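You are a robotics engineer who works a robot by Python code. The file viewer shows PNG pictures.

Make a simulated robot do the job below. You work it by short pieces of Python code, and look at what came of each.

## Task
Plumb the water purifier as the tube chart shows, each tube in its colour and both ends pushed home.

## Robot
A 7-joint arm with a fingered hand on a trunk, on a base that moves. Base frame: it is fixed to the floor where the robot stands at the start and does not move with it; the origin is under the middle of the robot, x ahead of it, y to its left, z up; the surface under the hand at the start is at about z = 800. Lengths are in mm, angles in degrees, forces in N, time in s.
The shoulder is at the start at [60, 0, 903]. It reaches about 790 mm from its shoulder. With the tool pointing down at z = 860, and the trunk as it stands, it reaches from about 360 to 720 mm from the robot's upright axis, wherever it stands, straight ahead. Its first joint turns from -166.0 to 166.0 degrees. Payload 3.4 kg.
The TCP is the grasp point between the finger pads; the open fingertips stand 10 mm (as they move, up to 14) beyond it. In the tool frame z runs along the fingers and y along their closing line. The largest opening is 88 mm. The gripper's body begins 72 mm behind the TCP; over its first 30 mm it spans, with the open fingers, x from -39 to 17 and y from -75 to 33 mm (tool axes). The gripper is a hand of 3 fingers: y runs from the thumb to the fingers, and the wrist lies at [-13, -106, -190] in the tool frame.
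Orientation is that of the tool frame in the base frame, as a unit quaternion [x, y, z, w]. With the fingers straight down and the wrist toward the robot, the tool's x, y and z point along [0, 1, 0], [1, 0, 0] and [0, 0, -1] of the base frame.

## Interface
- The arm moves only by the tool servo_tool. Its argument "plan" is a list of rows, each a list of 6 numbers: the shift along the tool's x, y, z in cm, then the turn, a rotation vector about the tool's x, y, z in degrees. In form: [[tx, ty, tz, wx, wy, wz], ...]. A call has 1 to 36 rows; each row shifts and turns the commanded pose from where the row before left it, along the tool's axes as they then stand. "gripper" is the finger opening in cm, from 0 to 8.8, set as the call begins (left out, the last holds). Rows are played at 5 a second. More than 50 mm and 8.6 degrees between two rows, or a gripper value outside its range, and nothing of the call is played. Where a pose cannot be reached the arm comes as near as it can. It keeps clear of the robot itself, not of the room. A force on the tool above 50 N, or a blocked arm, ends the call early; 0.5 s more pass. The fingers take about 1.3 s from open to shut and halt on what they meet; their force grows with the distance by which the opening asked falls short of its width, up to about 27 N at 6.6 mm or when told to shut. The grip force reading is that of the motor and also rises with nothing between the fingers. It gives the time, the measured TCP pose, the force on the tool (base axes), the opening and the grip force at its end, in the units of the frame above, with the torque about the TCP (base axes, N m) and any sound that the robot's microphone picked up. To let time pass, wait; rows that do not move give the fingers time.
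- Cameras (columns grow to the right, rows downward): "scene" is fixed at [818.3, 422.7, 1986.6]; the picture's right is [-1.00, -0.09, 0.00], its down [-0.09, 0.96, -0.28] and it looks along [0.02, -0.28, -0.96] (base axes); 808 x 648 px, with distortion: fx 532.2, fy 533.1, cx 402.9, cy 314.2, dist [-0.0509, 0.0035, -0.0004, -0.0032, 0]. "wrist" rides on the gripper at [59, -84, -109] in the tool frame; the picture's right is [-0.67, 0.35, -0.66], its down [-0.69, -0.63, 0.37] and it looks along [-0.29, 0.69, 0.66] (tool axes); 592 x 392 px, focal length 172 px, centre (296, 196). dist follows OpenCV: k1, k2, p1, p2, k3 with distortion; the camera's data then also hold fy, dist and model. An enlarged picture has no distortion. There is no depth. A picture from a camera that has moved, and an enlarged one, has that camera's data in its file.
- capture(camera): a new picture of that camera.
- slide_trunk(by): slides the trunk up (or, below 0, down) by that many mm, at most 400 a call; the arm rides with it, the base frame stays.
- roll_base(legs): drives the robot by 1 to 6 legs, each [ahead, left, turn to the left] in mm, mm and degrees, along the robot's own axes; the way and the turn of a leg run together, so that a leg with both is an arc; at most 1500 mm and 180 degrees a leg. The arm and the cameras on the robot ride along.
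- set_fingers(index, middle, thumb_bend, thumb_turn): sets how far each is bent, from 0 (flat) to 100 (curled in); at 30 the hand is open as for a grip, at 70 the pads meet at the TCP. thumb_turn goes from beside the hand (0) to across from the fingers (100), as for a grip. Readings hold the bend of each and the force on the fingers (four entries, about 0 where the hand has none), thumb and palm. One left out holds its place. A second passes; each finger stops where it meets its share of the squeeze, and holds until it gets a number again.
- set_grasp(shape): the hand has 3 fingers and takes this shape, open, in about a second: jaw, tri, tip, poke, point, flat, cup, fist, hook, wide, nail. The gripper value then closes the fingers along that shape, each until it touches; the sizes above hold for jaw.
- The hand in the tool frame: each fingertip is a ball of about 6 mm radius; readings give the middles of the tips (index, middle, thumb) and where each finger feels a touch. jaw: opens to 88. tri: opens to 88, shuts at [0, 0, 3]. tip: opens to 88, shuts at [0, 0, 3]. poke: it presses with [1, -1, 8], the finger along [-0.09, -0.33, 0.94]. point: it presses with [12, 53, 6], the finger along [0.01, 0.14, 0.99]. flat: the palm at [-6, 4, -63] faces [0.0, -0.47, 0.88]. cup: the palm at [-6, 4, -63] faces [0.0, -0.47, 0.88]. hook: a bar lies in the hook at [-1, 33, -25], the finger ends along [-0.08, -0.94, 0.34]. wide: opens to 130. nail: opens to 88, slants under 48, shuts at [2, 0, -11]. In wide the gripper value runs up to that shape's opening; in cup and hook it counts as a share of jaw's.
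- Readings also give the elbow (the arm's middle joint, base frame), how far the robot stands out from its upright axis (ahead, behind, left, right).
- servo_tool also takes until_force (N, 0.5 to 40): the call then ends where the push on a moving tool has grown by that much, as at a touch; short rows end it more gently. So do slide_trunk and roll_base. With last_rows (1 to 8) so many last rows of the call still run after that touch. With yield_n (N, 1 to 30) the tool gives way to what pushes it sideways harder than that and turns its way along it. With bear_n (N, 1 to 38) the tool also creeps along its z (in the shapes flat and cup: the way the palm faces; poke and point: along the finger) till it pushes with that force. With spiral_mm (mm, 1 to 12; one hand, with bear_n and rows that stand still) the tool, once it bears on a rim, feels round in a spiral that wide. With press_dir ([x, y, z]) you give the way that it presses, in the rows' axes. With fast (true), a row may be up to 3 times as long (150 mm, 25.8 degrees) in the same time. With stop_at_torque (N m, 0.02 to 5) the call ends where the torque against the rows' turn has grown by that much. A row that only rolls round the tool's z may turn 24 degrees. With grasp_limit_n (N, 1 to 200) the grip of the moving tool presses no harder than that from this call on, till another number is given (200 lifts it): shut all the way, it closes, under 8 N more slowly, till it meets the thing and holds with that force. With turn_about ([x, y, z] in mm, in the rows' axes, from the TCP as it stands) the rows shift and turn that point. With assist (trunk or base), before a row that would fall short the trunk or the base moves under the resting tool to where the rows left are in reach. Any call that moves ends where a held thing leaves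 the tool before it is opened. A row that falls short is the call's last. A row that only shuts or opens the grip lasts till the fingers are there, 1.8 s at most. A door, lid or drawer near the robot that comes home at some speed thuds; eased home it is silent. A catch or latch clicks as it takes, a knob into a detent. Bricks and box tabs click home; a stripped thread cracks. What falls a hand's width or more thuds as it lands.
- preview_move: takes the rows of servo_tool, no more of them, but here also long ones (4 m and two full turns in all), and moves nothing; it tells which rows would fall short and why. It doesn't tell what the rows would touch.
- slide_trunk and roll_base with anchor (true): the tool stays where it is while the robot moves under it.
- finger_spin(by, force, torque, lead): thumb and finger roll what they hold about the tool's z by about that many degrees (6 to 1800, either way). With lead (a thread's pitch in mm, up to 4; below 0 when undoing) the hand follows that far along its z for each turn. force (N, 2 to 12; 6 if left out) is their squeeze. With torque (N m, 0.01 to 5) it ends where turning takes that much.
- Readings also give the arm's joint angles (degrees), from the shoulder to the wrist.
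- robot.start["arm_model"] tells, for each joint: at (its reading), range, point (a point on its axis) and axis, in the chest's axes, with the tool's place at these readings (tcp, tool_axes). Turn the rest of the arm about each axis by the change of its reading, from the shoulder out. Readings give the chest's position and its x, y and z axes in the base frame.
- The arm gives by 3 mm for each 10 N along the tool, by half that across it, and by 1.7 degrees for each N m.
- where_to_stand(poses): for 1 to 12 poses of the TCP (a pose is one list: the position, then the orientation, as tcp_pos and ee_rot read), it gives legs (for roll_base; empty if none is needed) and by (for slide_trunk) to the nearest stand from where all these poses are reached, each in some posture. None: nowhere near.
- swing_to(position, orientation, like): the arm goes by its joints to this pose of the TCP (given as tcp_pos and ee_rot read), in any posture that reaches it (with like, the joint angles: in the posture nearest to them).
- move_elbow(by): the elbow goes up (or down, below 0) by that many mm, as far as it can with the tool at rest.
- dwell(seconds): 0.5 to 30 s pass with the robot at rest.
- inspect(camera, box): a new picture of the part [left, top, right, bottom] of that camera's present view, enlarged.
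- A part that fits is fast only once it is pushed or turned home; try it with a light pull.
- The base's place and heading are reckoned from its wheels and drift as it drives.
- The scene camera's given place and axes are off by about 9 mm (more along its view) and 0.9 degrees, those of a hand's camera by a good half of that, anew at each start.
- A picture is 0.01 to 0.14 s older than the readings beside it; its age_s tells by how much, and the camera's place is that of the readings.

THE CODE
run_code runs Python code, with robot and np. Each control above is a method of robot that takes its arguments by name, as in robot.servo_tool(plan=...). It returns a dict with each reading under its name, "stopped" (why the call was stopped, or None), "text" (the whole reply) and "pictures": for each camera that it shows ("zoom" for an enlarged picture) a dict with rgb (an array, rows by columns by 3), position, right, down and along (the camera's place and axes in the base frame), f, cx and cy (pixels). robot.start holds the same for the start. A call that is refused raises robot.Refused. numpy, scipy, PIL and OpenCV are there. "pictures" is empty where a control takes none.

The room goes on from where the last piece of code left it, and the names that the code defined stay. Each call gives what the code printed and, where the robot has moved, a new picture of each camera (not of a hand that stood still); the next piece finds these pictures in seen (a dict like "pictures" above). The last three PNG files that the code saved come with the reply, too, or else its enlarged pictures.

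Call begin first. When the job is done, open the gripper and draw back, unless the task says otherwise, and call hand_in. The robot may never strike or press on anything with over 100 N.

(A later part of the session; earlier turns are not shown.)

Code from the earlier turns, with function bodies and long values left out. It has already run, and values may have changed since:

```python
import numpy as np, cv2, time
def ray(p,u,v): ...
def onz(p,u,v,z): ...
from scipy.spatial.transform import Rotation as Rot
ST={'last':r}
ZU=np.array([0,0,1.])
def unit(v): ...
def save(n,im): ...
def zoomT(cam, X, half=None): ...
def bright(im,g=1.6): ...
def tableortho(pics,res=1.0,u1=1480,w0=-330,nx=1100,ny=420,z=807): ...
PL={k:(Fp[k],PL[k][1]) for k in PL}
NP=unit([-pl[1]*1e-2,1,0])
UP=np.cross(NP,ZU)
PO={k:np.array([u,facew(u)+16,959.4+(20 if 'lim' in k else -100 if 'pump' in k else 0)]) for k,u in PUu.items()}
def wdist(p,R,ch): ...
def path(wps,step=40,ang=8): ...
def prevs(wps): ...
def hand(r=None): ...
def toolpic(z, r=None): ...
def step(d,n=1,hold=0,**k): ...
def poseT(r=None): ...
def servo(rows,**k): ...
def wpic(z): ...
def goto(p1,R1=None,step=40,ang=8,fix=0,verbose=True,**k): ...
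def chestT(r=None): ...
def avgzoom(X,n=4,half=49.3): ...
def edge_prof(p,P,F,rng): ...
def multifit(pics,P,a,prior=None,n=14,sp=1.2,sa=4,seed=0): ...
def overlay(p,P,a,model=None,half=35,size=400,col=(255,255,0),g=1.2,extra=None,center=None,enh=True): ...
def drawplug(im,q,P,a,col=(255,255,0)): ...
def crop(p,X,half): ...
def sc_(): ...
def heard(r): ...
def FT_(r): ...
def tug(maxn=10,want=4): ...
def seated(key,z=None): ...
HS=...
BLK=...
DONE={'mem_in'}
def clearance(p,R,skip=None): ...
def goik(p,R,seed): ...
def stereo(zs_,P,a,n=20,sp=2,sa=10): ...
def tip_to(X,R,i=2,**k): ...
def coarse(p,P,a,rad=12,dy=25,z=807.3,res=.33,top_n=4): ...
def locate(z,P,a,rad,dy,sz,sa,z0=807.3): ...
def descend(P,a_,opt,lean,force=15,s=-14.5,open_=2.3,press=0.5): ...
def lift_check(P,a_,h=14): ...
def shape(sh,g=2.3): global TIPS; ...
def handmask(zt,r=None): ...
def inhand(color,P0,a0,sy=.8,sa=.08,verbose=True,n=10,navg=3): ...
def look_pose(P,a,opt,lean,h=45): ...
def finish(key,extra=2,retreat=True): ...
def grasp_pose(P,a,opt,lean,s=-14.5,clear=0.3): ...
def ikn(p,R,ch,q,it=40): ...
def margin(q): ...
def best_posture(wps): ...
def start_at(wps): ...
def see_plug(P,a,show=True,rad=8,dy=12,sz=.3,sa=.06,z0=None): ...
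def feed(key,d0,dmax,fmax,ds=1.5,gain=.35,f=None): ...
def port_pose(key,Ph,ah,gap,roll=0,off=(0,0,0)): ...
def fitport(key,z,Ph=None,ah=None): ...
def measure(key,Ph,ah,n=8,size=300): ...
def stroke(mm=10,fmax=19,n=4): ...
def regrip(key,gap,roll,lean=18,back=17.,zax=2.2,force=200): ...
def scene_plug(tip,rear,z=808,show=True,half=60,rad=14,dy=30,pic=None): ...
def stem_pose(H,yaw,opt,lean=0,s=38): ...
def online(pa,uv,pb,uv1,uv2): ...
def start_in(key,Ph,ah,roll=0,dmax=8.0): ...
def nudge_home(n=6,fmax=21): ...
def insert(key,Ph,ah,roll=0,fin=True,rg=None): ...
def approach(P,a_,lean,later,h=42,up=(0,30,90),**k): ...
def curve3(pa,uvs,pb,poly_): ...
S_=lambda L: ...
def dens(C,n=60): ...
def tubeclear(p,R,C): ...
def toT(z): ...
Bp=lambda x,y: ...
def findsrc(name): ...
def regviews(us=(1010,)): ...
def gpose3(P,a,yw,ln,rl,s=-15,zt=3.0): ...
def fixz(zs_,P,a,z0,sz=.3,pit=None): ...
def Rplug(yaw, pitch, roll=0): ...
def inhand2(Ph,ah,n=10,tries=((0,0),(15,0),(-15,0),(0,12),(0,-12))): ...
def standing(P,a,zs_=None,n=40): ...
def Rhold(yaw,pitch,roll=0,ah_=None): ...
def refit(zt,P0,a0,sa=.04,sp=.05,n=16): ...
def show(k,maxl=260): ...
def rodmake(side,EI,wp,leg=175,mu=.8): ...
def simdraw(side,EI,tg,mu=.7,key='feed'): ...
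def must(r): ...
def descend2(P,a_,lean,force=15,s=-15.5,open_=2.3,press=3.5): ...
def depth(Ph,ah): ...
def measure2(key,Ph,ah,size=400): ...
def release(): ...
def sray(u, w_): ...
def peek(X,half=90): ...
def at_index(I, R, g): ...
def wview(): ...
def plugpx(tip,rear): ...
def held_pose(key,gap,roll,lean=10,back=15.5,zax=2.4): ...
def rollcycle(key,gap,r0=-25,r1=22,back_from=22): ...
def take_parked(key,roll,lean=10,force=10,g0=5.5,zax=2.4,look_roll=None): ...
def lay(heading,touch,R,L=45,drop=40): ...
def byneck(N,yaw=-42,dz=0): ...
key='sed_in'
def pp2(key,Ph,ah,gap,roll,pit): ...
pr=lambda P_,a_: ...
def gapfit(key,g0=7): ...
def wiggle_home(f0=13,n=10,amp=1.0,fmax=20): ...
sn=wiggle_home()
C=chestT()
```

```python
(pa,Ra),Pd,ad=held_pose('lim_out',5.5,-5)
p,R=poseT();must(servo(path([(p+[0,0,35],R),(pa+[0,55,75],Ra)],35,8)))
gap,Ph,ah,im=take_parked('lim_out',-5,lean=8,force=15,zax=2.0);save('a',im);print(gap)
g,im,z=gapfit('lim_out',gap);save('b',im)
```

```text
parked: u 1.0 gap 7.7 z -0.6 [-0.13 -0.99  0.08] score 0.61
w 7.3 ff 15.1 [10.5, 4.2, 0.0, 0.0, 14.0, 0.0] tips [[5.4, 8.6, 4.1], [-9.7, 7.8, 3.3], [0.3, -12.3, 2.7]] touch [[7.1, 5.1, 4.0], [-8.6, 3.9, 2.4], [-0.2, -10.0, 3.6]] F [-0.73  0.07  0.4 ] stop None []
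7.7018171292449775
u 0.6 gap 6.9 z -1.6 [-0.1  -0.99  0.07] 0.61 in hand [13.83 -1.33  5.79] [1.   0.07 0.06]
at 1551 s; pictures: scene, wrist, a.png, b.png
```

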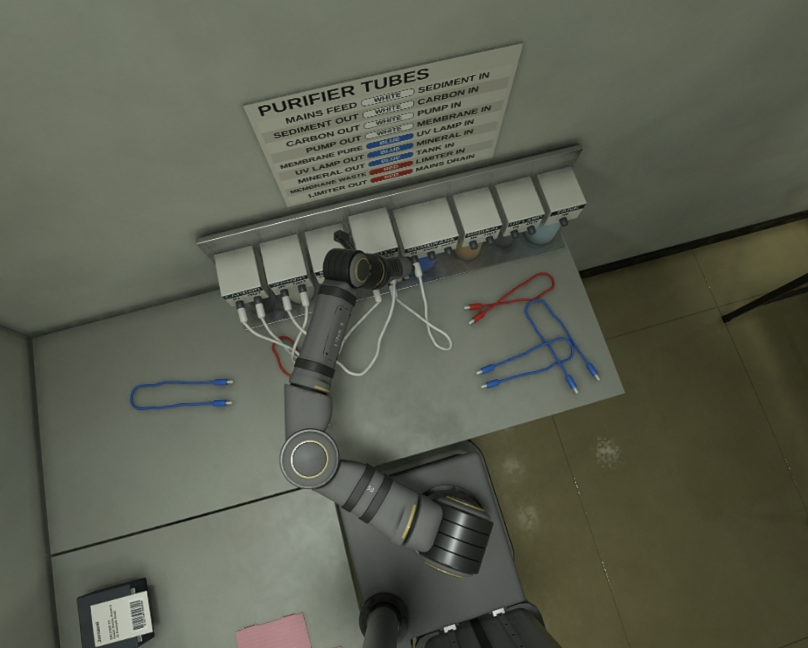

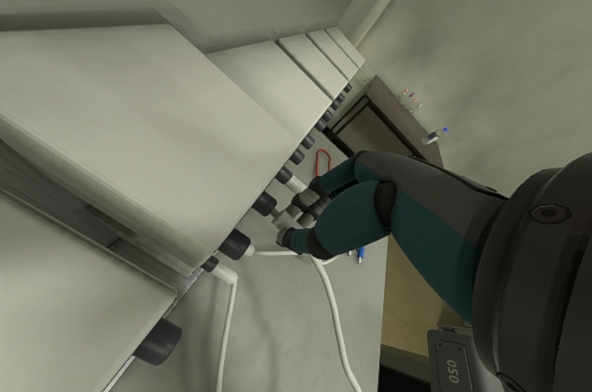

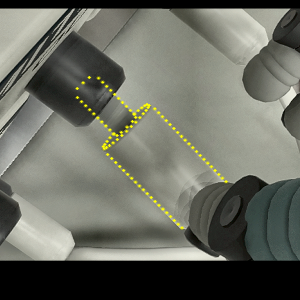

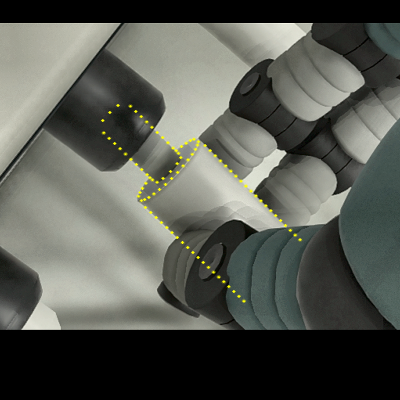

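```python
servo([[0]*6]*2,gripper=2.2);step([0.5,0,-2.6],1,2)
servo([[0]*6]*2,gripper=0,grasp_limit_n=15);hand()
g,im,z=gapfit('lim_out',7);save('b',im)
```

```text
w 6.4 ff 15.0 [11.8, 3.9, 0.1, 0.0, 14.3, 0.1] tips [[6.9, 8.8, 5.0], [-9.9, 7.7, 2.7], [0.4, -12.8, 2.5]] touch [[6.3, 6.2, 3.9], [-9.7, 4.7, 2.2], [-0.4, -9.3, 2.3]] F [0.02 1.17 0.7 ] stop None []
u 0.4 gap 6.6 z -1.3 [-0.11 -0.99  0.06] 0.63 in hand [14.33 -0.76  3.26] [0.99 0.09 0.07]
at 1555 s; pictures: scene, wrist, b.png
```

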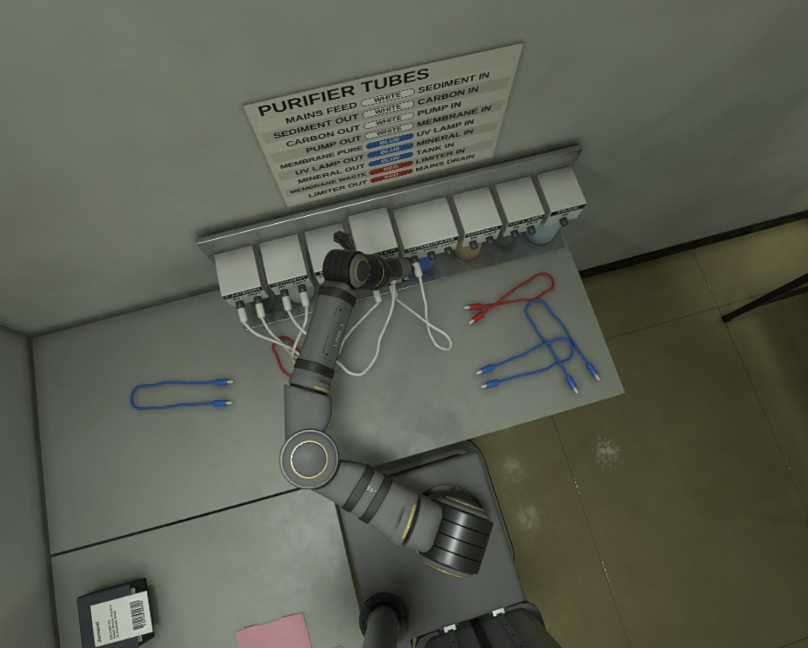

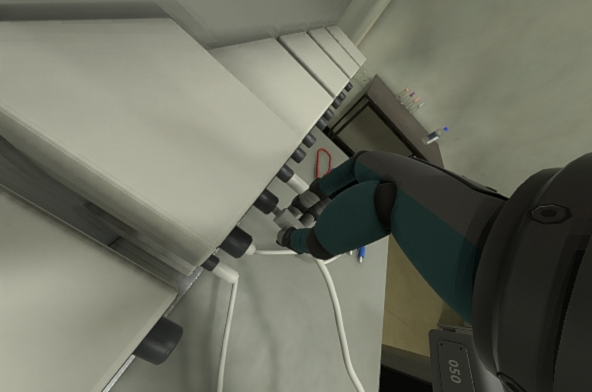

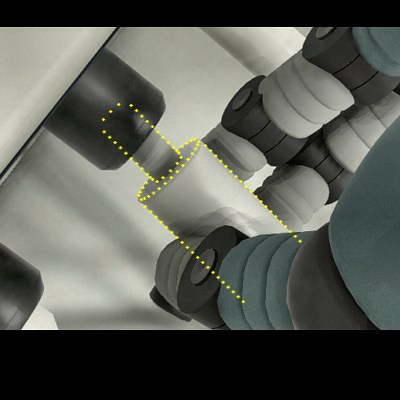

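```python
Ph,ah=np.array([14.3,-.8,3.3]),unit([.99,.08,.07])
r=must(step(NP*24,6,1));hand()
key='feed';roll=-5
must(goto(*port_pose(key,Ph,ah,18,roll),step=30,verbose=False));must(goto(*port_pose(key,Ph,ah,10,roll),step=10,verbose=False))
Ph,ah,im=measure2(key,Ph,ah);save('a',im);hand()
```

```text
w 6.5 ff 14.9 [9.4, 5.1, 0.1, 0.0, 14.1, 0.0] tips [[8.9, 5.5, 3.8], [-8.8, 7.7, 3.1], [0.4, -12.9, 1.6]] touch [[8.4, 4.4, 2.4], [-10.0, 5.1, 1.1], [-0.2, -9.4, -0.9]] F [0.25 0.65 0.9 ] stop None []
goto [ 885.62 -258.02  972.45] err [-80.58   1.17  10.55] 3.7 deg stop stopped in row 4: the held thing left the tool; the commanded pose is now the measured one F [-0.41  0.05  0.2 ] q [-62.7, 82.3, -93.2, 89.3, 55.7, 73.7, 67.9] elb [1086.   71. 1147.]
Traceback (most recent call last):
  File "code229", line 5, in <module>
    must(goto(*port_pose(key,Ph,ah,18,roll),step=30,verbose=False));must(goto(*port_pose(key,Ph,ah,10,roll),step=10,verbose=False))
    ~~~~^^^^^^^^^^^^^^^^^^^^^^^^^^^^^^^^^^^^^^^^^^^^^^^^^^^^^^^^^^^
  File "code162", line 2, in must
    if r['stopped'] and 'as was asked' not in r['stopped']:raise RuntimeError(r['stopped'])
                                                           ^^^^^^^^^^^^^^^^^^^^^^^^^^^^^^^^
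RuntimeError: stopped in row 4: the held thing left the tool; the commanded pose is now the measured one
at 1558 s; pictures: scene, wrist
```

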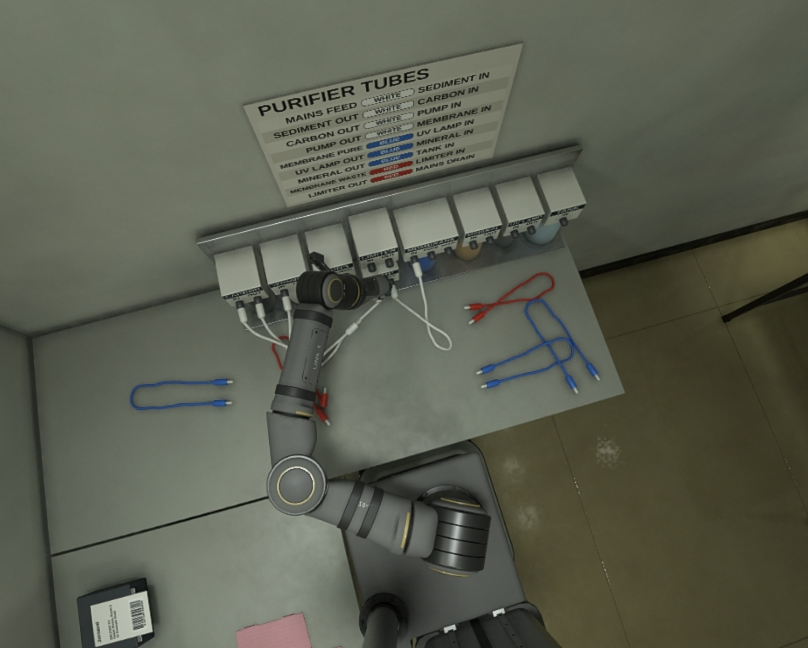

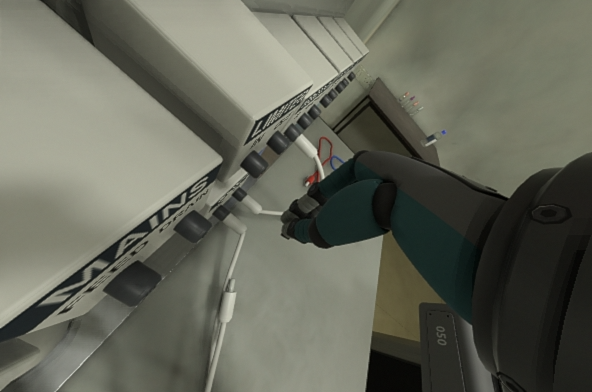

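```python
print(heard(ST['last']))
servo([[0]*6]*2,gripper=2.3)
c=wpic(robot.capture(camera='wrist')['pictures']['wrist'])
X=onz(c,229,300,815);print(X)
z1=zoomT('wrist',X,70);save('a',bright(z1['rgb'],1.4))
z2=zoomT('scene',X,70);save('b',bright(z2['rgb'],1.4))
```

```text
['heard: thud']
[ 940.78 -230.36  815.  ]
at 1559 s; pictures: scene, wrist, a.png, b.png
```

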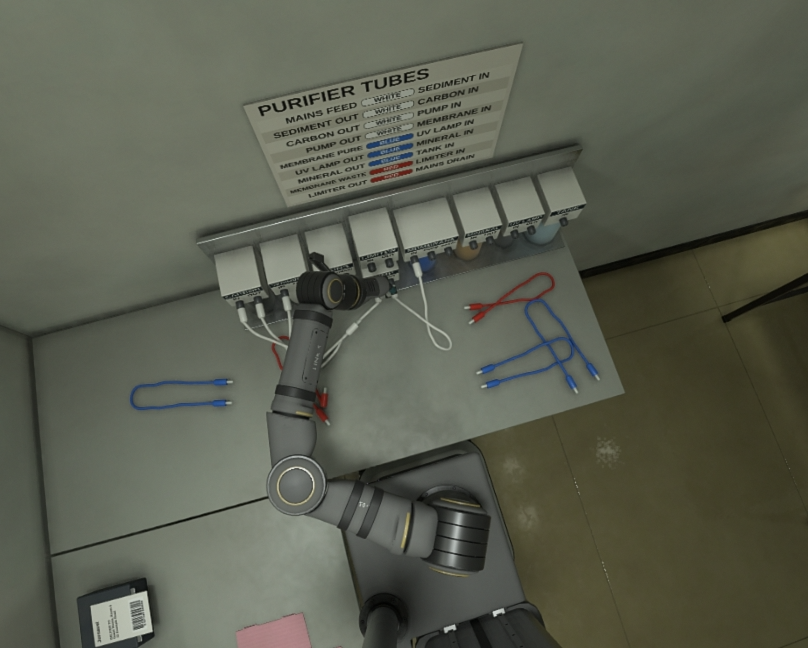

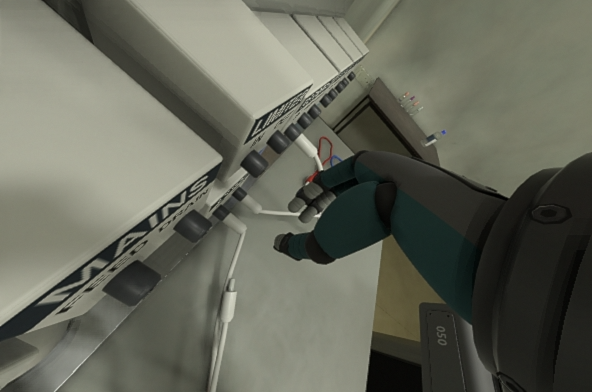

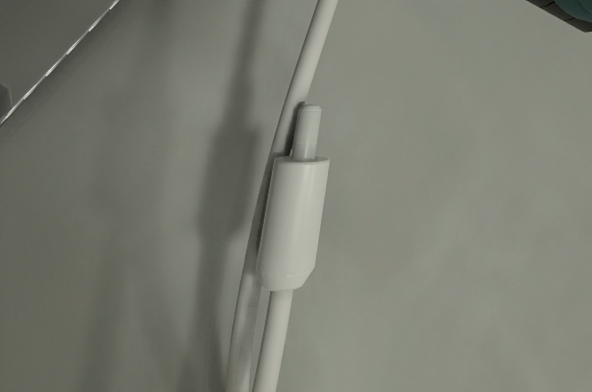

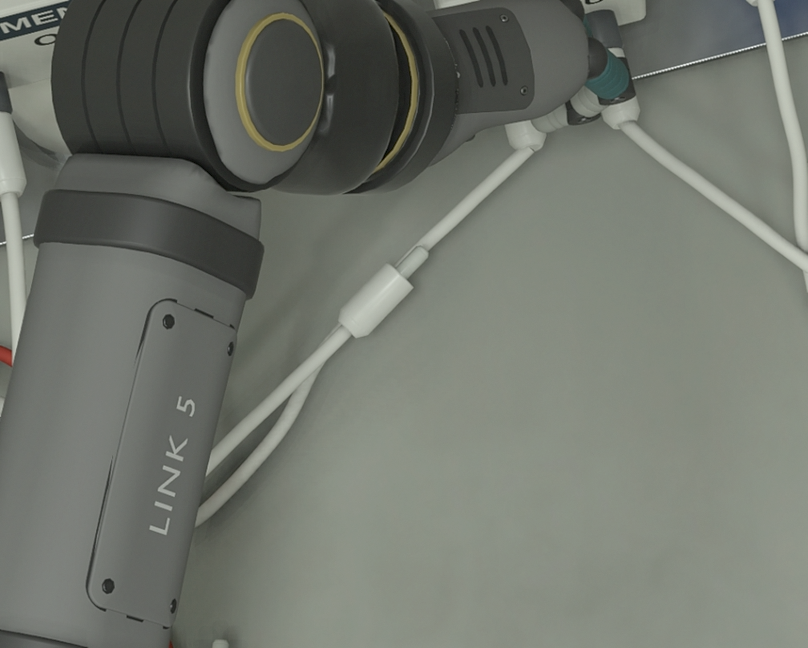

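```python
def tri2(pa,ua,pb,ub):
    o,d=ray(pa,*ua);o2,d2=ray(pb,*ub);n=np.cross(d,d2);s=np.cross(o2-o,d2)@n/(n@n);t=np.cross(o2-o,d)@n/(n@n);return (o+d*s+o2+d2*t)/2,np.linalg.norm(o+d*s-o2-d2*t)
T_,e1=tri2(z1,(310,107),z2,(423,252));Q_,e2=tri2(z1,(282,288),z2,(346,328));print(T_,e1,Q_,e2,np.linalg.norm(T_-Q_))
a=unit(T_-Q_);P=(T_+Q_)/2+a*8.5
P,a=stereo([z1,z2],P,a,sa=5)
save('a',overlay(z1,P,a,size=300)[0]);save('b',overlay(z2,P,a,size=300)[0])
Ct3=curve3(z1,[(325,10),(305,70),(285,120),(262,200),(245,290),(237,380)],z2,[(530,150),(425,248),(330,350),(300,400),(260,460),(200,518)]);print(Ct3)
```

```text
[ 924.49 -248.5   845.11] 2.486371521370872 [ 962.05 -227.24  843.  ] 1.5866603215485091 43.21572211549117
stereo [ 934.91 -242.52  846.12] yaw -149.6 pitch 5.6 score 0.57
[[ 899.94 -262.23  846.89]
 [ 915.39 -255.59  840.96]
 [ 927.99 -250.58  833.65]
 [ 946.8  -241.28  825.95]
 [ 965.96 -230.25  822.33]
 [ 983.22 -216.78  815.88]]
at 1559 s; pictures: a.png, b.png
```

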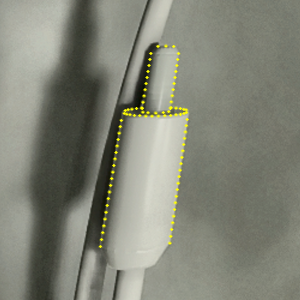

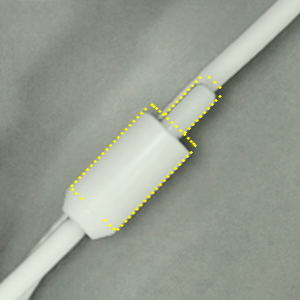

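```python
C=chestT();a0=unit([a[0],a[1],np.sin(np.radians(3))]);yw0=np.degrees(np.arctan2(a[1],a[0]))
T3=np.vstack([[873,-272,859],Ct3,[1040,-160,820]])
for yw in (yw0,yw0+10):
  for ln in (0,8):
    for rl in (25,35,45):
        g=gpose3(P,a0,yw,ln,rl);print(round(yw),ln,rl,round(wdist(*g,C)),clearance(*g)[:2],tubeclear(*g,T3),'cam',(g[0]+g[1]@[62,-91,-116]).round())
print(HS);print(BLK)
```

```text
-150 0 25 467 [(8.6, 'block910', 17), (34.0, 'sed_out', 14)] (20.6, 0) cam [ 916. -291.  995.]
-150 0 35 431 [(24.3, 'lim_in', 17), (36.2, 'table', 1)] (18.7, 0) cam [ 903. -269.  998.]
-150 0 45 396 [(32.7, 'table', 1), (33.5, 'table', 0)] (16.6, 0) cam [ 889. -246.  997.]
-150 8 25 461 [(20.5, 'block910', 17), (27.7, 'sed_out', 14)] (21.7, 0) cam [ 929. -279. 1001.]
-150 8 35 425 [(35.3, 'table', 1), (37.6, 'table', 0)] (19.9, 0) cam [ 916. -256. 1004.]
-150 8 45 391 [(31.9, 'table', 1), (34.0, 'table', 0)] (17.8, 0) cam [ 902. -233. 1002.]
-140 0 25 462 [(4.1, 'block910', 17), (35.9, 'drain', 18)] (18.5, 0) cam [ 926. -296.  995.]
-140 0 35 429 [(23.0, 'lim_in', 17), (36.2, 'table', 1)] (16.6, 0) cam [ 909. -276.  998.]
-140 0 45 398 [(30.6, 'lim_in', 17), (32.7, 'table', 1)] (14.6, 0) cam [ 892. -256.  997.]
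-140 8 25 452 [(18.1, 'block910', 17), (33.8, 'sed_out', 14)] (19.9, 0) cam [ 937. -282. 1001.]
-140 8 35 418 [(35.3, 'table', 1), (36.6, 'drain', 17)] (18.0, 0) cam [ 920. -261. 1004.]
-140 8 45 387 [(31.9, 'table', 1), (34.0, 'table', 0)] (15.9, 0) cam [ 902. -241. 1002.]
[((5, 17, -8), 8), ((-9, 17, -8), 8), ((7, 27, -28), 9), ((-11, 27, -28), 9), ((9, 26, -50), 10), ((-13, 26, -50), 10), ((0, -20, -8), 8), ((-2, -30, -25), 10), ((-6, -38, -48), 16), ((3, 12, -78), 15), ((-22, 12, -78), 15), ((3, -20, -88), 15), ((-24, -20, -88), 15), ((-11, -52, -88), 27), ((-13, -64, -134), 42), ((-13, -85, -162), 42), ((-13, -106, -190), 55), ((62, -91, -116), 20), ((42, -82, -128), 10)]
[(1099, 1177, 945, 1018), (1005, 1083, 945, 1018), (910, 988, 945, 1018), (815, 893, 965, 1038), (815, 893, 845, 918), (684, 800, 945, 1018), (590, 668, 945, 1018), (495, 573, 945, 1018), (394, 484, 945, 1018)]
at 1559 s; pictures: none, as the robot has not moved
```

```python
g=gpose3(P,a0,yw0,4,33);lk=(g[0]-g[1][:,2]*45-a0*22,g[1])
p,R=poseT();wps=[(p+[15,50,10],R),(lk[0]+[0,40,60],lk[1]),lk]
print(prevs(wps+[g]+[(g[0]+[10,30,80],g[1]),port_pose('feed',Ph,ah,30,-20),port_pose('feed',Ph,ah,-13,-15)]));print(clearance(*lk))
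must(servo(path(wps,30,8)));must(goto(*lk,verbose=False,fix=1))
z3,c=avgzoom(P-8*a,2,55)
P,a=stereo([z1,z3],P,a,sa=5);save('a',overlay(z3,P,a,size=400)[0]);save('b',overlay(z1,P,a,size=300)[0])
```

```text
every row is in reach
[(69.4, 'sed_out', 8), (69.8, 'block910', 17), (69.9, 'sed_out', 13)]
stereo [ 936.09 -242.03  846.66] yaw -150.1 pitch 4.1 score 0.62
at 1564 s; pictures: scene, wrist, a.png, b.png
```

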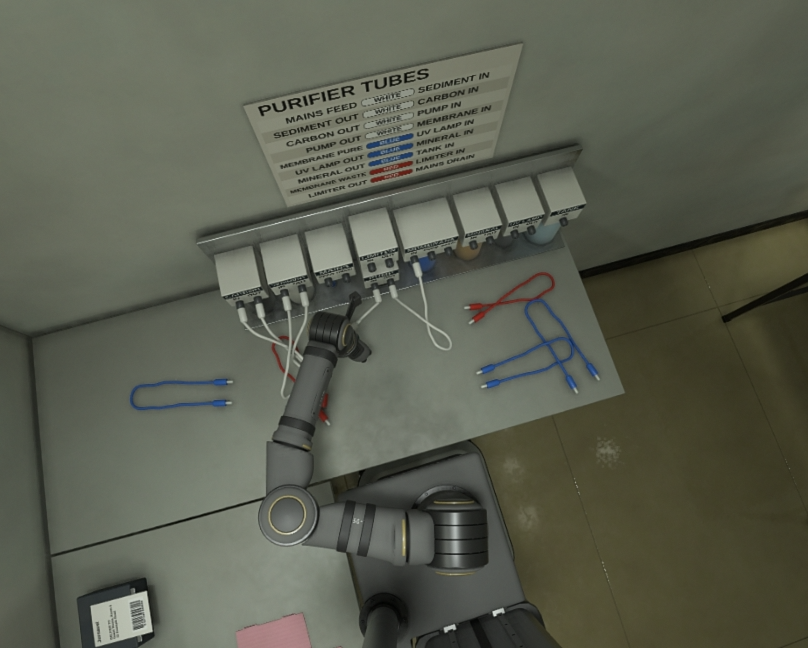

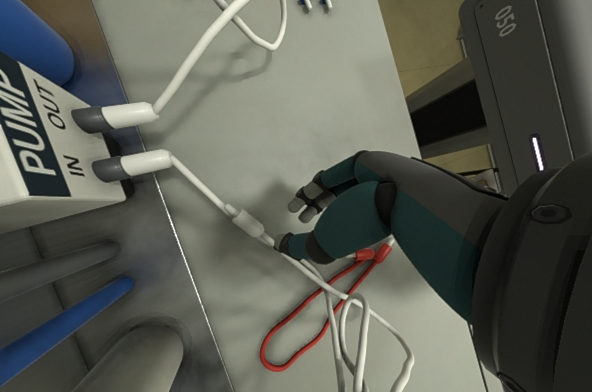

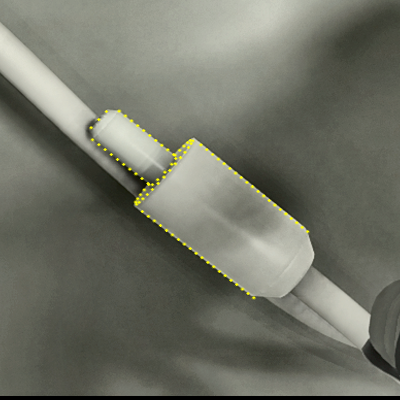

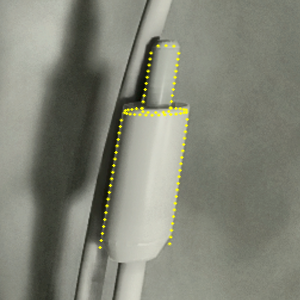

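```python
g=gpose3(P,a,np.degrees(np.arctan2(a[1],a[0])),4,33)
must(goto(g[0]-g[1][:,2]*24-a*6,g[1],verbose=False,fix=1,step=10,gripper=2.5))
z4,c=avgzoom(P-8*a,2,55);z4['mask']=handmask(toolpic(dict(z4)))['mask']
P4,a4=stereo([z4],P,a,sa=3,sp=1)
P,a=stereo([z1,z3,z4],P,a,sa=3,sp=1)
g=gpose3(P,a,np.degrees(np.arctan2(a[1],a[0])),4,33,s=-15,zt=3.0)
must(goto(g[0]-g[1][:,2]*14,g[1],verbose=False,step=5));must(goto(*g,verbose=False,step=4,until_force=3));must(goto(*g,verbose=False))
p,R=poseT();z5,c=avgzoom(P-8*a,2,55);z5['mask']=handmask(toolpic(dict(z5)))['mask']
P5,a5=stereo([z5],P,a,sa=3,sp=1);print('in hand',R.T@(P5-p),R.T@a5);hand()
save('a',overlay(z5,P5,a5,size=400)[0]);save('b',overlay(z4,P,a,size=300)[0])
```

```text
stereo [ 935.45 -241.94  848.54] yaw -150.0 pitch 6.3 score 0.88
stereo [ 935.47 -242.07  845.66] yaw -150.7 pitch 0.9 score 0.59
stereo [ 935.9  -242.08  848.74] yaw -149.7 pitch 6.3 score 0.82
in hand [12.67 -1.85  1.82] [ 1.   -0.07  0.  ]
w 24.6 ff 0.1 [0.0, 0.0, 0.0, 0.0, 0.0, 0.1] tips [[5.2, 18.2, 3.3], [-9.6, 18.3, 2.5], [0.2, -19.0, 3.4]] touch None F [ 0.24 -0.2  -0.1 ] stop None []
at 1569 s; pictures: scene, wrist, a.png, b.png
```

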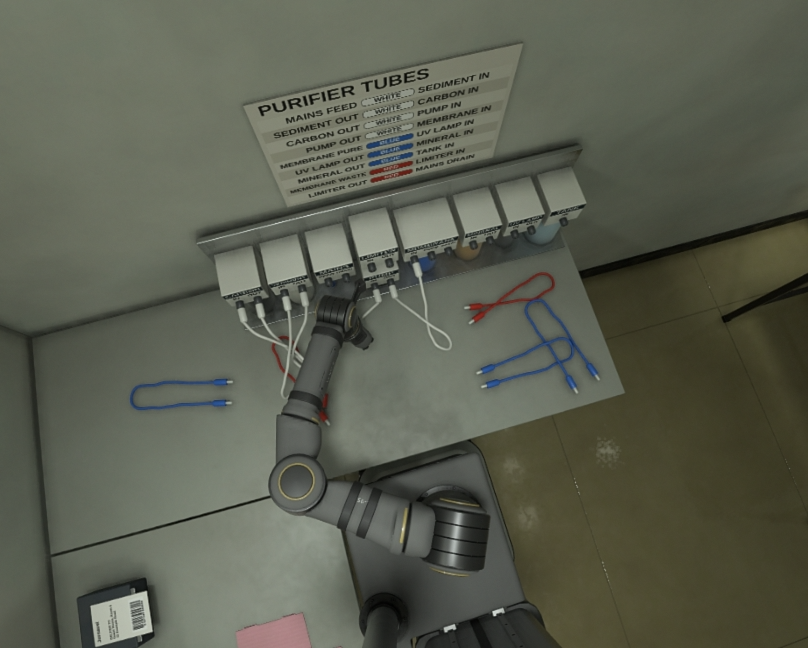

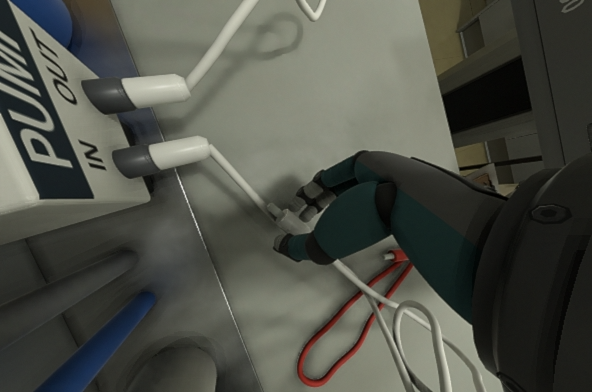

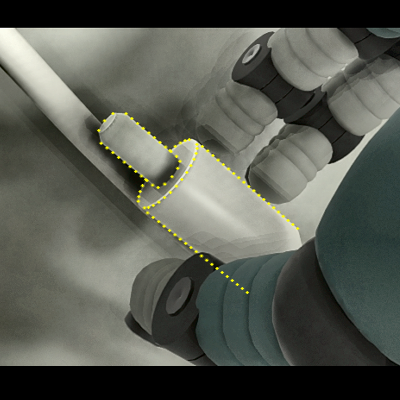

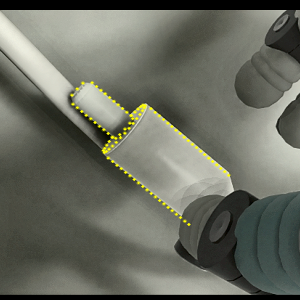

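```python
Pm=(P5*.65+P*.35);am=unit(a5*.65+a*.35)
g=gpose3(Pm,am,np.degrees(np.arctan2(am[1],am[0])),4,33,s=-14.5,zt=3.2)
must(goto(*g,verbose=False))
servo([[0]*6]*3,gripper=0,grasp_limit_n=14);hand()
p,R=poseT();Ph,ah=R.T@(Pm-p),R.T@am
z,c=avgzoom(p+R@[7,0,5],2);zt=handmask(toolpic(z));Ph,ah=refit(zt,Ph,ah,sa=.08,sp=.1);print(depth(Ph,ah))
save('a',overlay(z,p+R@Ph,R@ah,size=400)[0])
```

```text
w 9.7 ff 14.2 [7.9, 5.1, 0.0, 0.0, 12.9, 0.1] tips [[3.3, 11.1, 2.3], [-9.3, 10.7, 4.3], [-0.1, -9.5, 2.4]] touch [[4.2, 8.2, 3.9], [-8.8, 7.7, 3.1], [0.7, -6.3, 3.0]] F [-0.6   0.66 -1.5 ] stop None []
refit P [12.37  0.5   4.15] pitch 4.8 yaw 2.7 tip [26.11  1.15  5.3 ] y0 0.7 score 0.93
[1.1, -2.0, 0.7]
at 1571 s; pictures: scene, wrist, a.png
```

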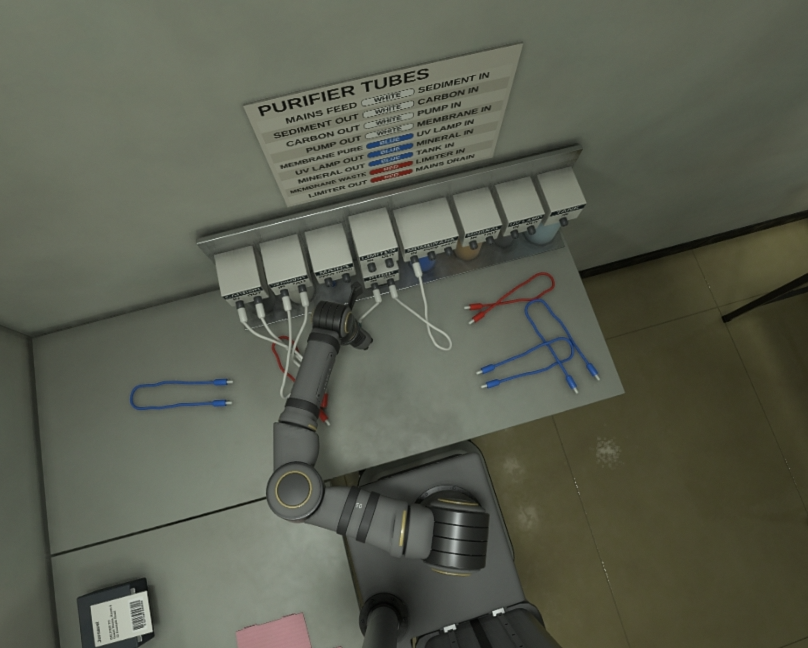

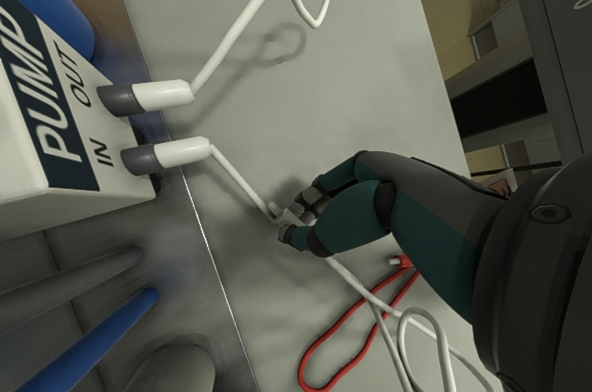

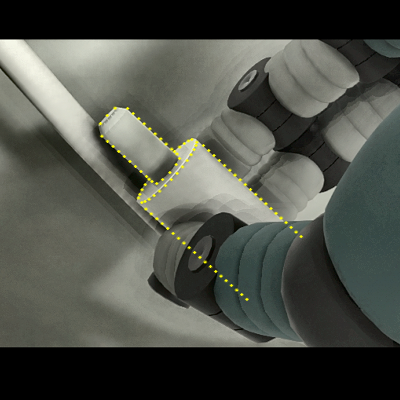

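```python
key='feed';roll=-12
p,R=poseT();e=port_pose(key,Ph,ah,35,-16)
Rm=R@Rot.from_rotvec(Rot.from_matrix(R.T@e[1]).as_rotvec()*.5).as_matrix()
wps=[(p+[0,8,25],R),((p+e[0])/2+[0,25,20],Rm),e,port_pose(key,Ph,ah,10,roll)]
print([clearance(*w)[0] for w in wps])
must(servo(path(wps,25,8)));must(goto(*wps[-1],verbose=False))
Ph,ah,im=measure2(key,Ph,ah);save('a',im);hand()
```

```text
[(44.1, 'block910', 17), (56.9, 'sed_out', 7), (36.1, 'sed_out', 6), (25.1, 'feed', 0)]
refit P [11.59  1.19  4.99] pitch 3.5 yaw 3.1 tip [25.35  1.94  5.83] y0 -0.4 score 0.82
port [-0.37 -0.1   0.18] (51, 54) | tip-port u -0.9 gap 9.4 z 0.1 axis [-0.03 -1.    0.02] depth [1.7, 0.4, 2.3]
w 10.4 ff 13.5 [8.7, 5.7, 0.0, 0.0, 14.2, 0.0] tips [[3.9, 10.3, 2.8], [-10.1, 11.2, 3.3], [0.0, -11.5, 2.0]] touch [[4.0, 7.4, 2.1], [-10.1, 7.0, 3.0], [0.4, -6.8, 3.0]] F [-0.39 -0.17 -0.3 ] stop None []
at 1575 s; pictures: scene, wrist, a.png
```

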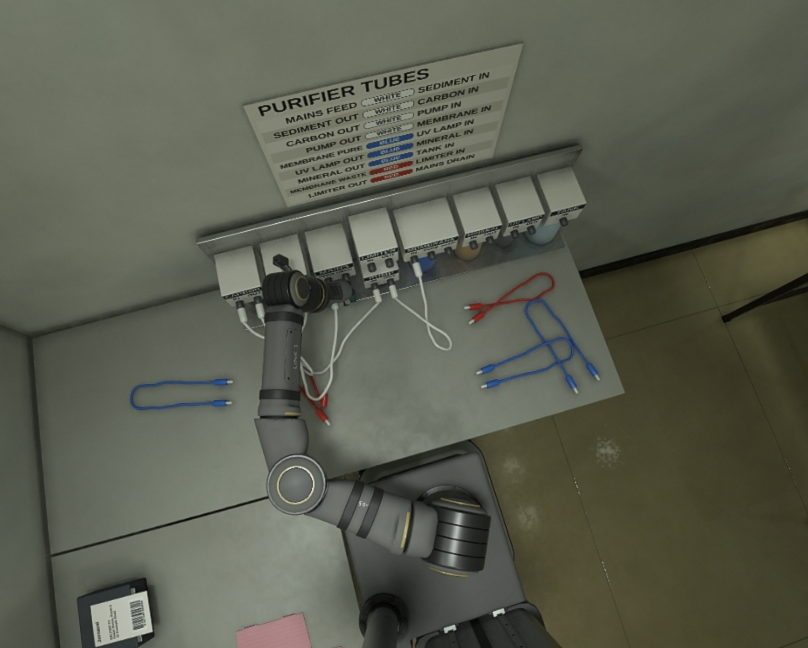

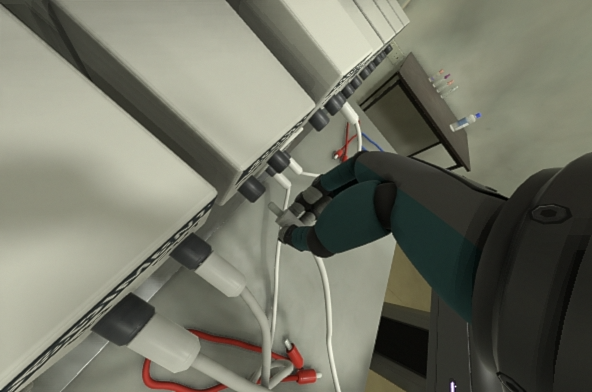

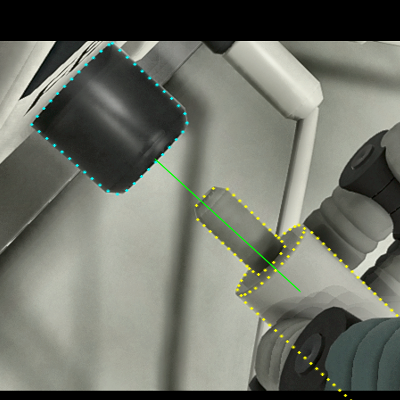

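```python
must(goto(*port_pose(key,Ph,ah,2,roll),step=4,verbose=False,fix=1))
d,snap,f=feed(key,-2,11,7,ds=2.2);hand()
g,im,z=gapfit(key,5.5);save('a',im)
```

```text
0.2:0(-0,0) 2.4:5(-1,-1) lat [0. 0.]
w 9.6 ff 14.0 [7.0, 6.0, 0.0, 0.0, 12.2, 0.0] tips [[4.6, 11.0, 3.1], [-10.1, 11.2, 3.3], [-0.7, -10.4, 2.0]] touch [[4.5, 7.3, 4.1], [-10.1, 7.1, 2.9], [-1.0, -6.1, 3.7]] F [-0.79  5.45 -0.3 ] stop None []
u 1.6 gap 9.7 z -0.4 [ 0.04 -1.   -0.02] 0.5 in hand [13.44  0.11  5.82] [1.   0.01 0.09]
at 1578 s; pictures: scene, wrist, a.png
```

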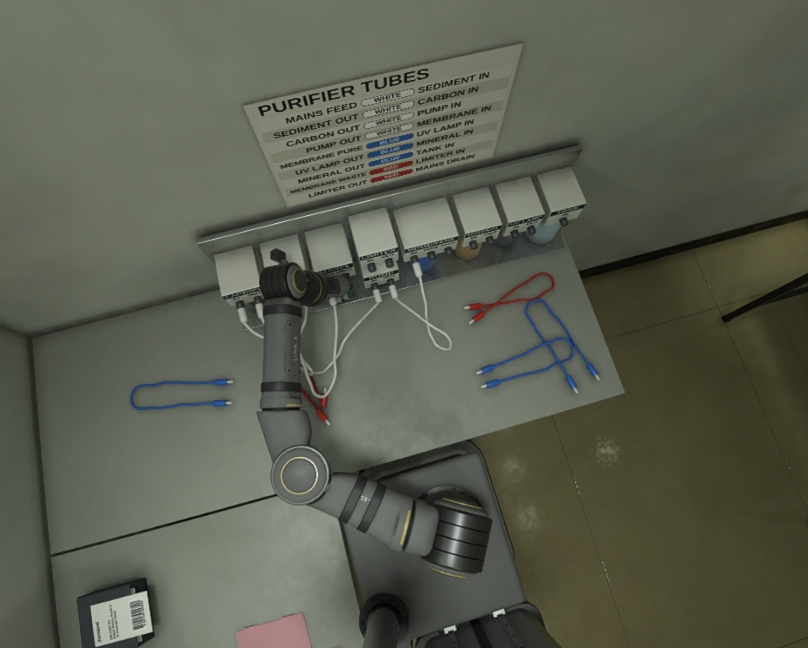

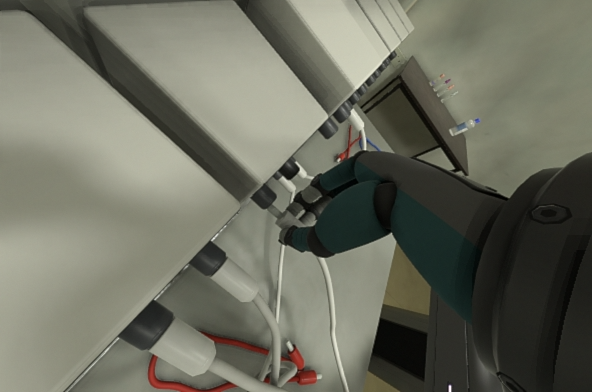

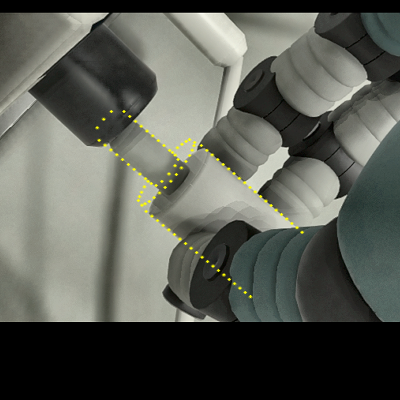

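```python
must(step(NP*5,2,1))
Ph,ah,im=measure2(key,Ph,ah);save('a',im)
must(goto(*port_pose(key,Ph,ah,1.5,roll,off=(-.6,0,-.4)),step=4,verbose=False))
d,snap,f=feed(key,-1.5,11,7,ds=2.0);hand()
save('b',peek(PO[key]+NP*10,55))
```

```text
refit P [12.11  0.11  5.21] pitch 3.8 yaw 0.9 tip [25.88  0.34  6.13] y0 -0.3 score 0.79
port [-1.36 -0.15  0.66] (52, 57) | tip-port u 3.1 gap 2.4 z -0.1 axis [ 0.02 -1.    0.01] depth [1.6, 0.4, 1.7]
0.5:0(0,-0) 2.5:1(1,0) 4.5:3(1,-0) 6.5:5(0,-0) 8.5:3(-0,-0) 10.5:6(1,0) 12.5:9(0,0) lat [0.38 0.07]
w 9.4 ff 14.4 [6.6, 5.6, 0.0, 0.0, 12.8, 0.1] tips [[4.6, 9.5, 2.9], [-10.1, 11.2, 3.3], [-0.8, -11.2, 3.5]] touch [[4.9, 6.6, 4.5], [-9.9, 6.3, 3.1], [-1.2, -7.9, 2.5]] F [ 1.03  9.35 -0.3 ] stop None []
at 1591 s; pictures: scene, wrist, a.png, b.png
```

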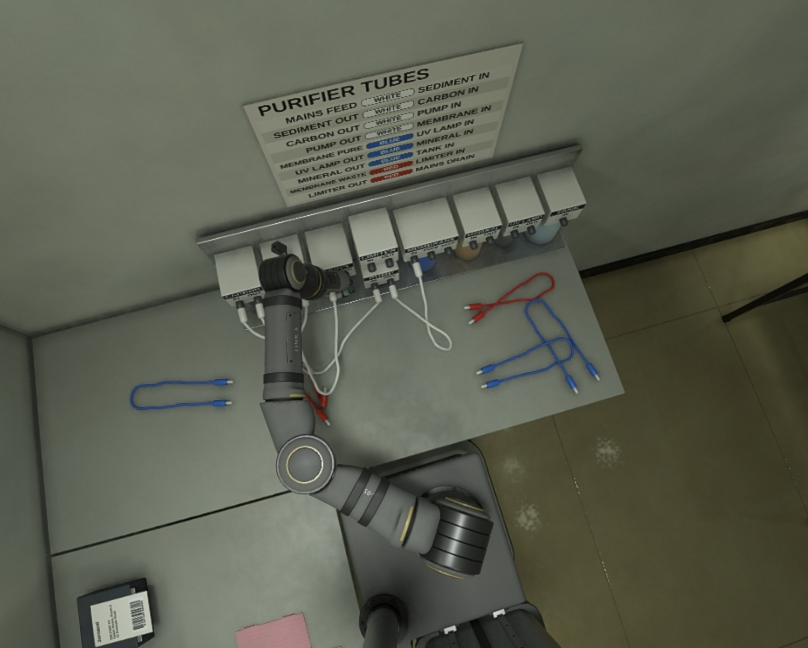

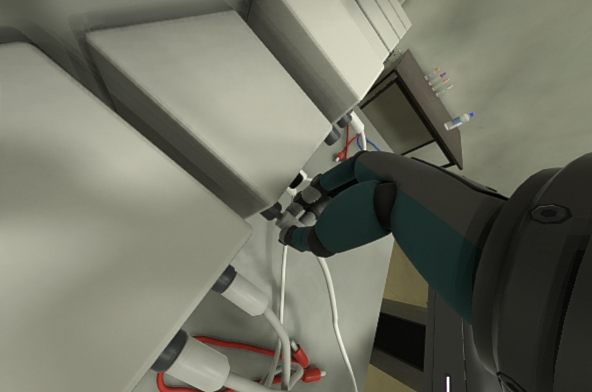

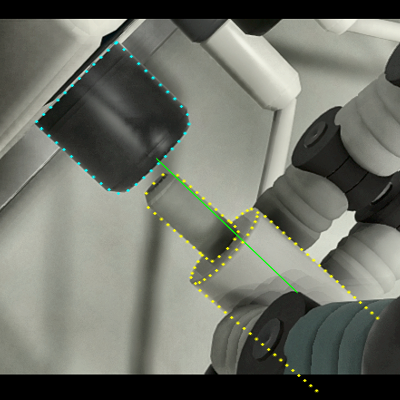

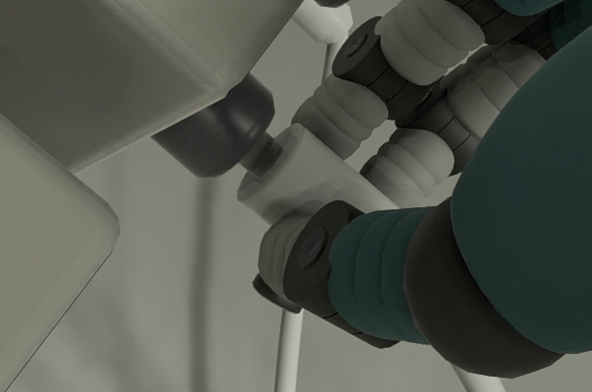

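```python
must(step(NP*2,1,1))
im=regrip(key,4.8,-8,lean=12,back=15,zax=2.5,force=25);save('a',im)
sn=wiggle_home();hand();print(sn)
if sn: ok=finish(key,extra=2)
save('b',peek(PO[key]+NP*10,60))
```

```text
w 7.9 ff 24.8 [16.1, 8.5, 0.1, 0.1, 24.4, 0.0] tips [[1.0, 9.7, 3.2], [-9.4, 9.5, 3.0], [-1.2, -10.6, 2.6]] touch [[0.7, 8.6, 1.8], [-8.0, 7.4, 1.4], [-1.5, -6.8, 1.7]] F [ 1.97 -2.69 -0.5 ] stop None []
push [0.73 6.75 0.07] [] []
   0 [-0.83 13.47 -1.1 ] [] [  6.  -11.5  -1.8]
   1 [ 0.73 14.   -4.16] [] [  6.  -11.5  -1.8]
   2 [ 3.02 12.42 -1.6 ] [] [  2.4 -10.3  -1.8]
   3 [ 2.81 13.26 -1.01] ['heard: snap'] [  2.4 -10.3  -1.8]
w 7.0 ff 25.0 [15.3, 7.1, 0.0, 0.0, 24.5, 0.0] tips [[2.4, 11.6, 2.5], [-10.3, 11.5, 3.5], [-1.8, -9.9, 1.8]] touch [[2.9, 7.5, 1.6], [-10.2, 7.8, 2.4], [-1.1, -6.0, 2.2]] F [ 2.49 11.47 -1.1 ] stop None []
True
press/pull [12.7, 15.2, '|', 4.8, 3.3, 0.4, -2.1, -2.3, -5.7, '|', 0.5] FAST []
at 1616 s; pictures: scene, wrist, a.png, b.png
```

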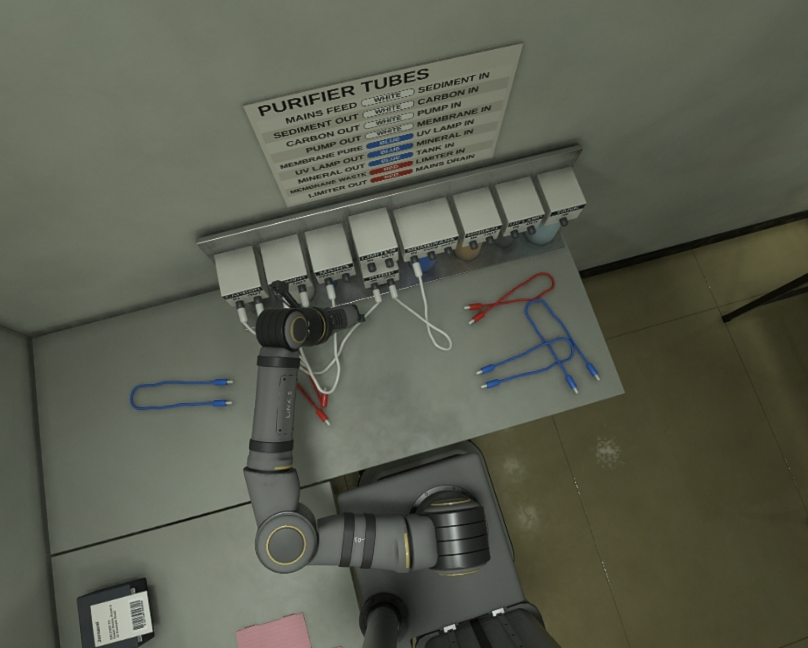

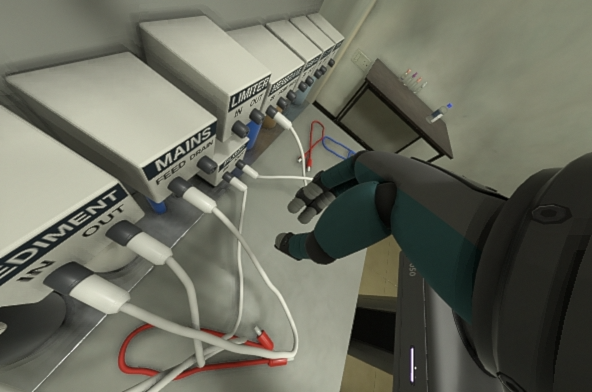

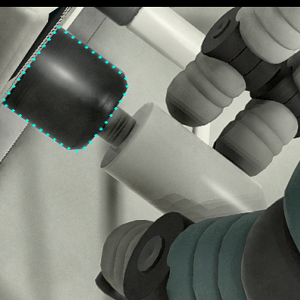

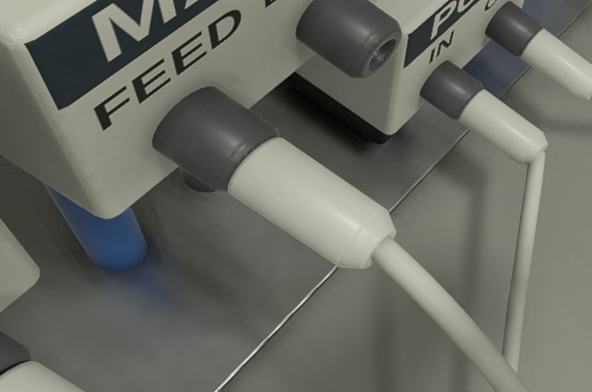

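```python
zs=[zoomT('scene',np.array([u,w,807.]),100) for u,w in ((560,-110),(820,-150))]
save('a',tableortho(zs,res=.6,u1=960,nx=600,w0=-330,ny=420))
print({k:(np.round(v[0]),np.round(np.degrees(np.arctan2(v[1][1],v[1][0])))) for k,v in PL.items()})
print(robot.start['arm_model'])
```

```text
{'R1a': (array([ 947., -114.,  807.]), np.float64(137.0)), 'R1b': (array([980., -79., 807.]), np.float64(137.0)), 'W1a': (array([ 885., -258.,  807.]), np.float64(-48.0)), 'W1b': (array([ 922., -229.,  807.]), np.float64(-50.0)), 'W2a': (array([884., -88., 807.]), np.float64(59.0)), 'W2b': (array([842., -63., 807.]), np.float64(59.0)), 'W3a': (array([704., -24., 807.]), np.float64(-176.0)), 'W3b': (array([701.,  29., 807.]), np.float64(-176.0)), 'W4a': (array([1188., -103.,  807.]), np.float64(-26.0)), 'W4b': (array([1212.,  -59.,  807.]), np.float64(-27.0)), 'B1a': (array([1257., -204.,  807.]), np.float64(166.0)), 'B1b': (array([1268., -157.,  807.]), np.float64(166.0)), 'R2a': (array([ 669., -218.,  807.]), np.float64(-10.0)), 'R2b': (array([ 669., -184.,  807.]), np.float64(20.0)), 'B2a': (array([690., -69., 807.]), np.float64(2.0)), 'B2b': (array([689., -33., 807.]), np.float64(-1.0)), 'B3a': (array([500.,  33., 807.]), np.float64(99.0)), 'B3b': (array([440.,  18., 807.]), np.float64(103.0))}
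{'at': [-8.39, 12.56, -1.54, 35.79, -3.88, 94.86, 5.38], 'range': [[-164.0, 164.0], [-84.0, 118.0], [-147.0, 147.0], [2.0, 147.0], [-164.0, 164.0], [-115.0, 115.0], [-172.0, 172.0]], 'point': [[60.3, -0.5, -153.2], [60.3, -0.6, 0.3], [77.2, 1.9, 76.6], [149.6, 11.5, 247.0], [200.7, 18.2, 338.7], [357.3, 37.8, 479.0], [399.4, 37.8, 423.1]], 'axis': [[-0.0004, 0.0006, -1.0], [-0.1459, 0.9893, 0.0007], [0.2154, 0.0311, 0.976], [-0.1199, 0.9928, -0.0052], [0.7415, 0.093, 0.6644], [-0.0749, 0.9956, -0.0558], [0.6015, 0.0005, -0.7988]], 'slides': [False, False, False, False, False, False, False], 'tcp': [463.2, 50.6, 289.2], 'tool_axes': [[0.0, 1.0, 0.0006], [1.0, 0.0, -0.0004], [-0.0004, 0.0006, -1.0]]}
at 1616 s; pictures: a.png
```

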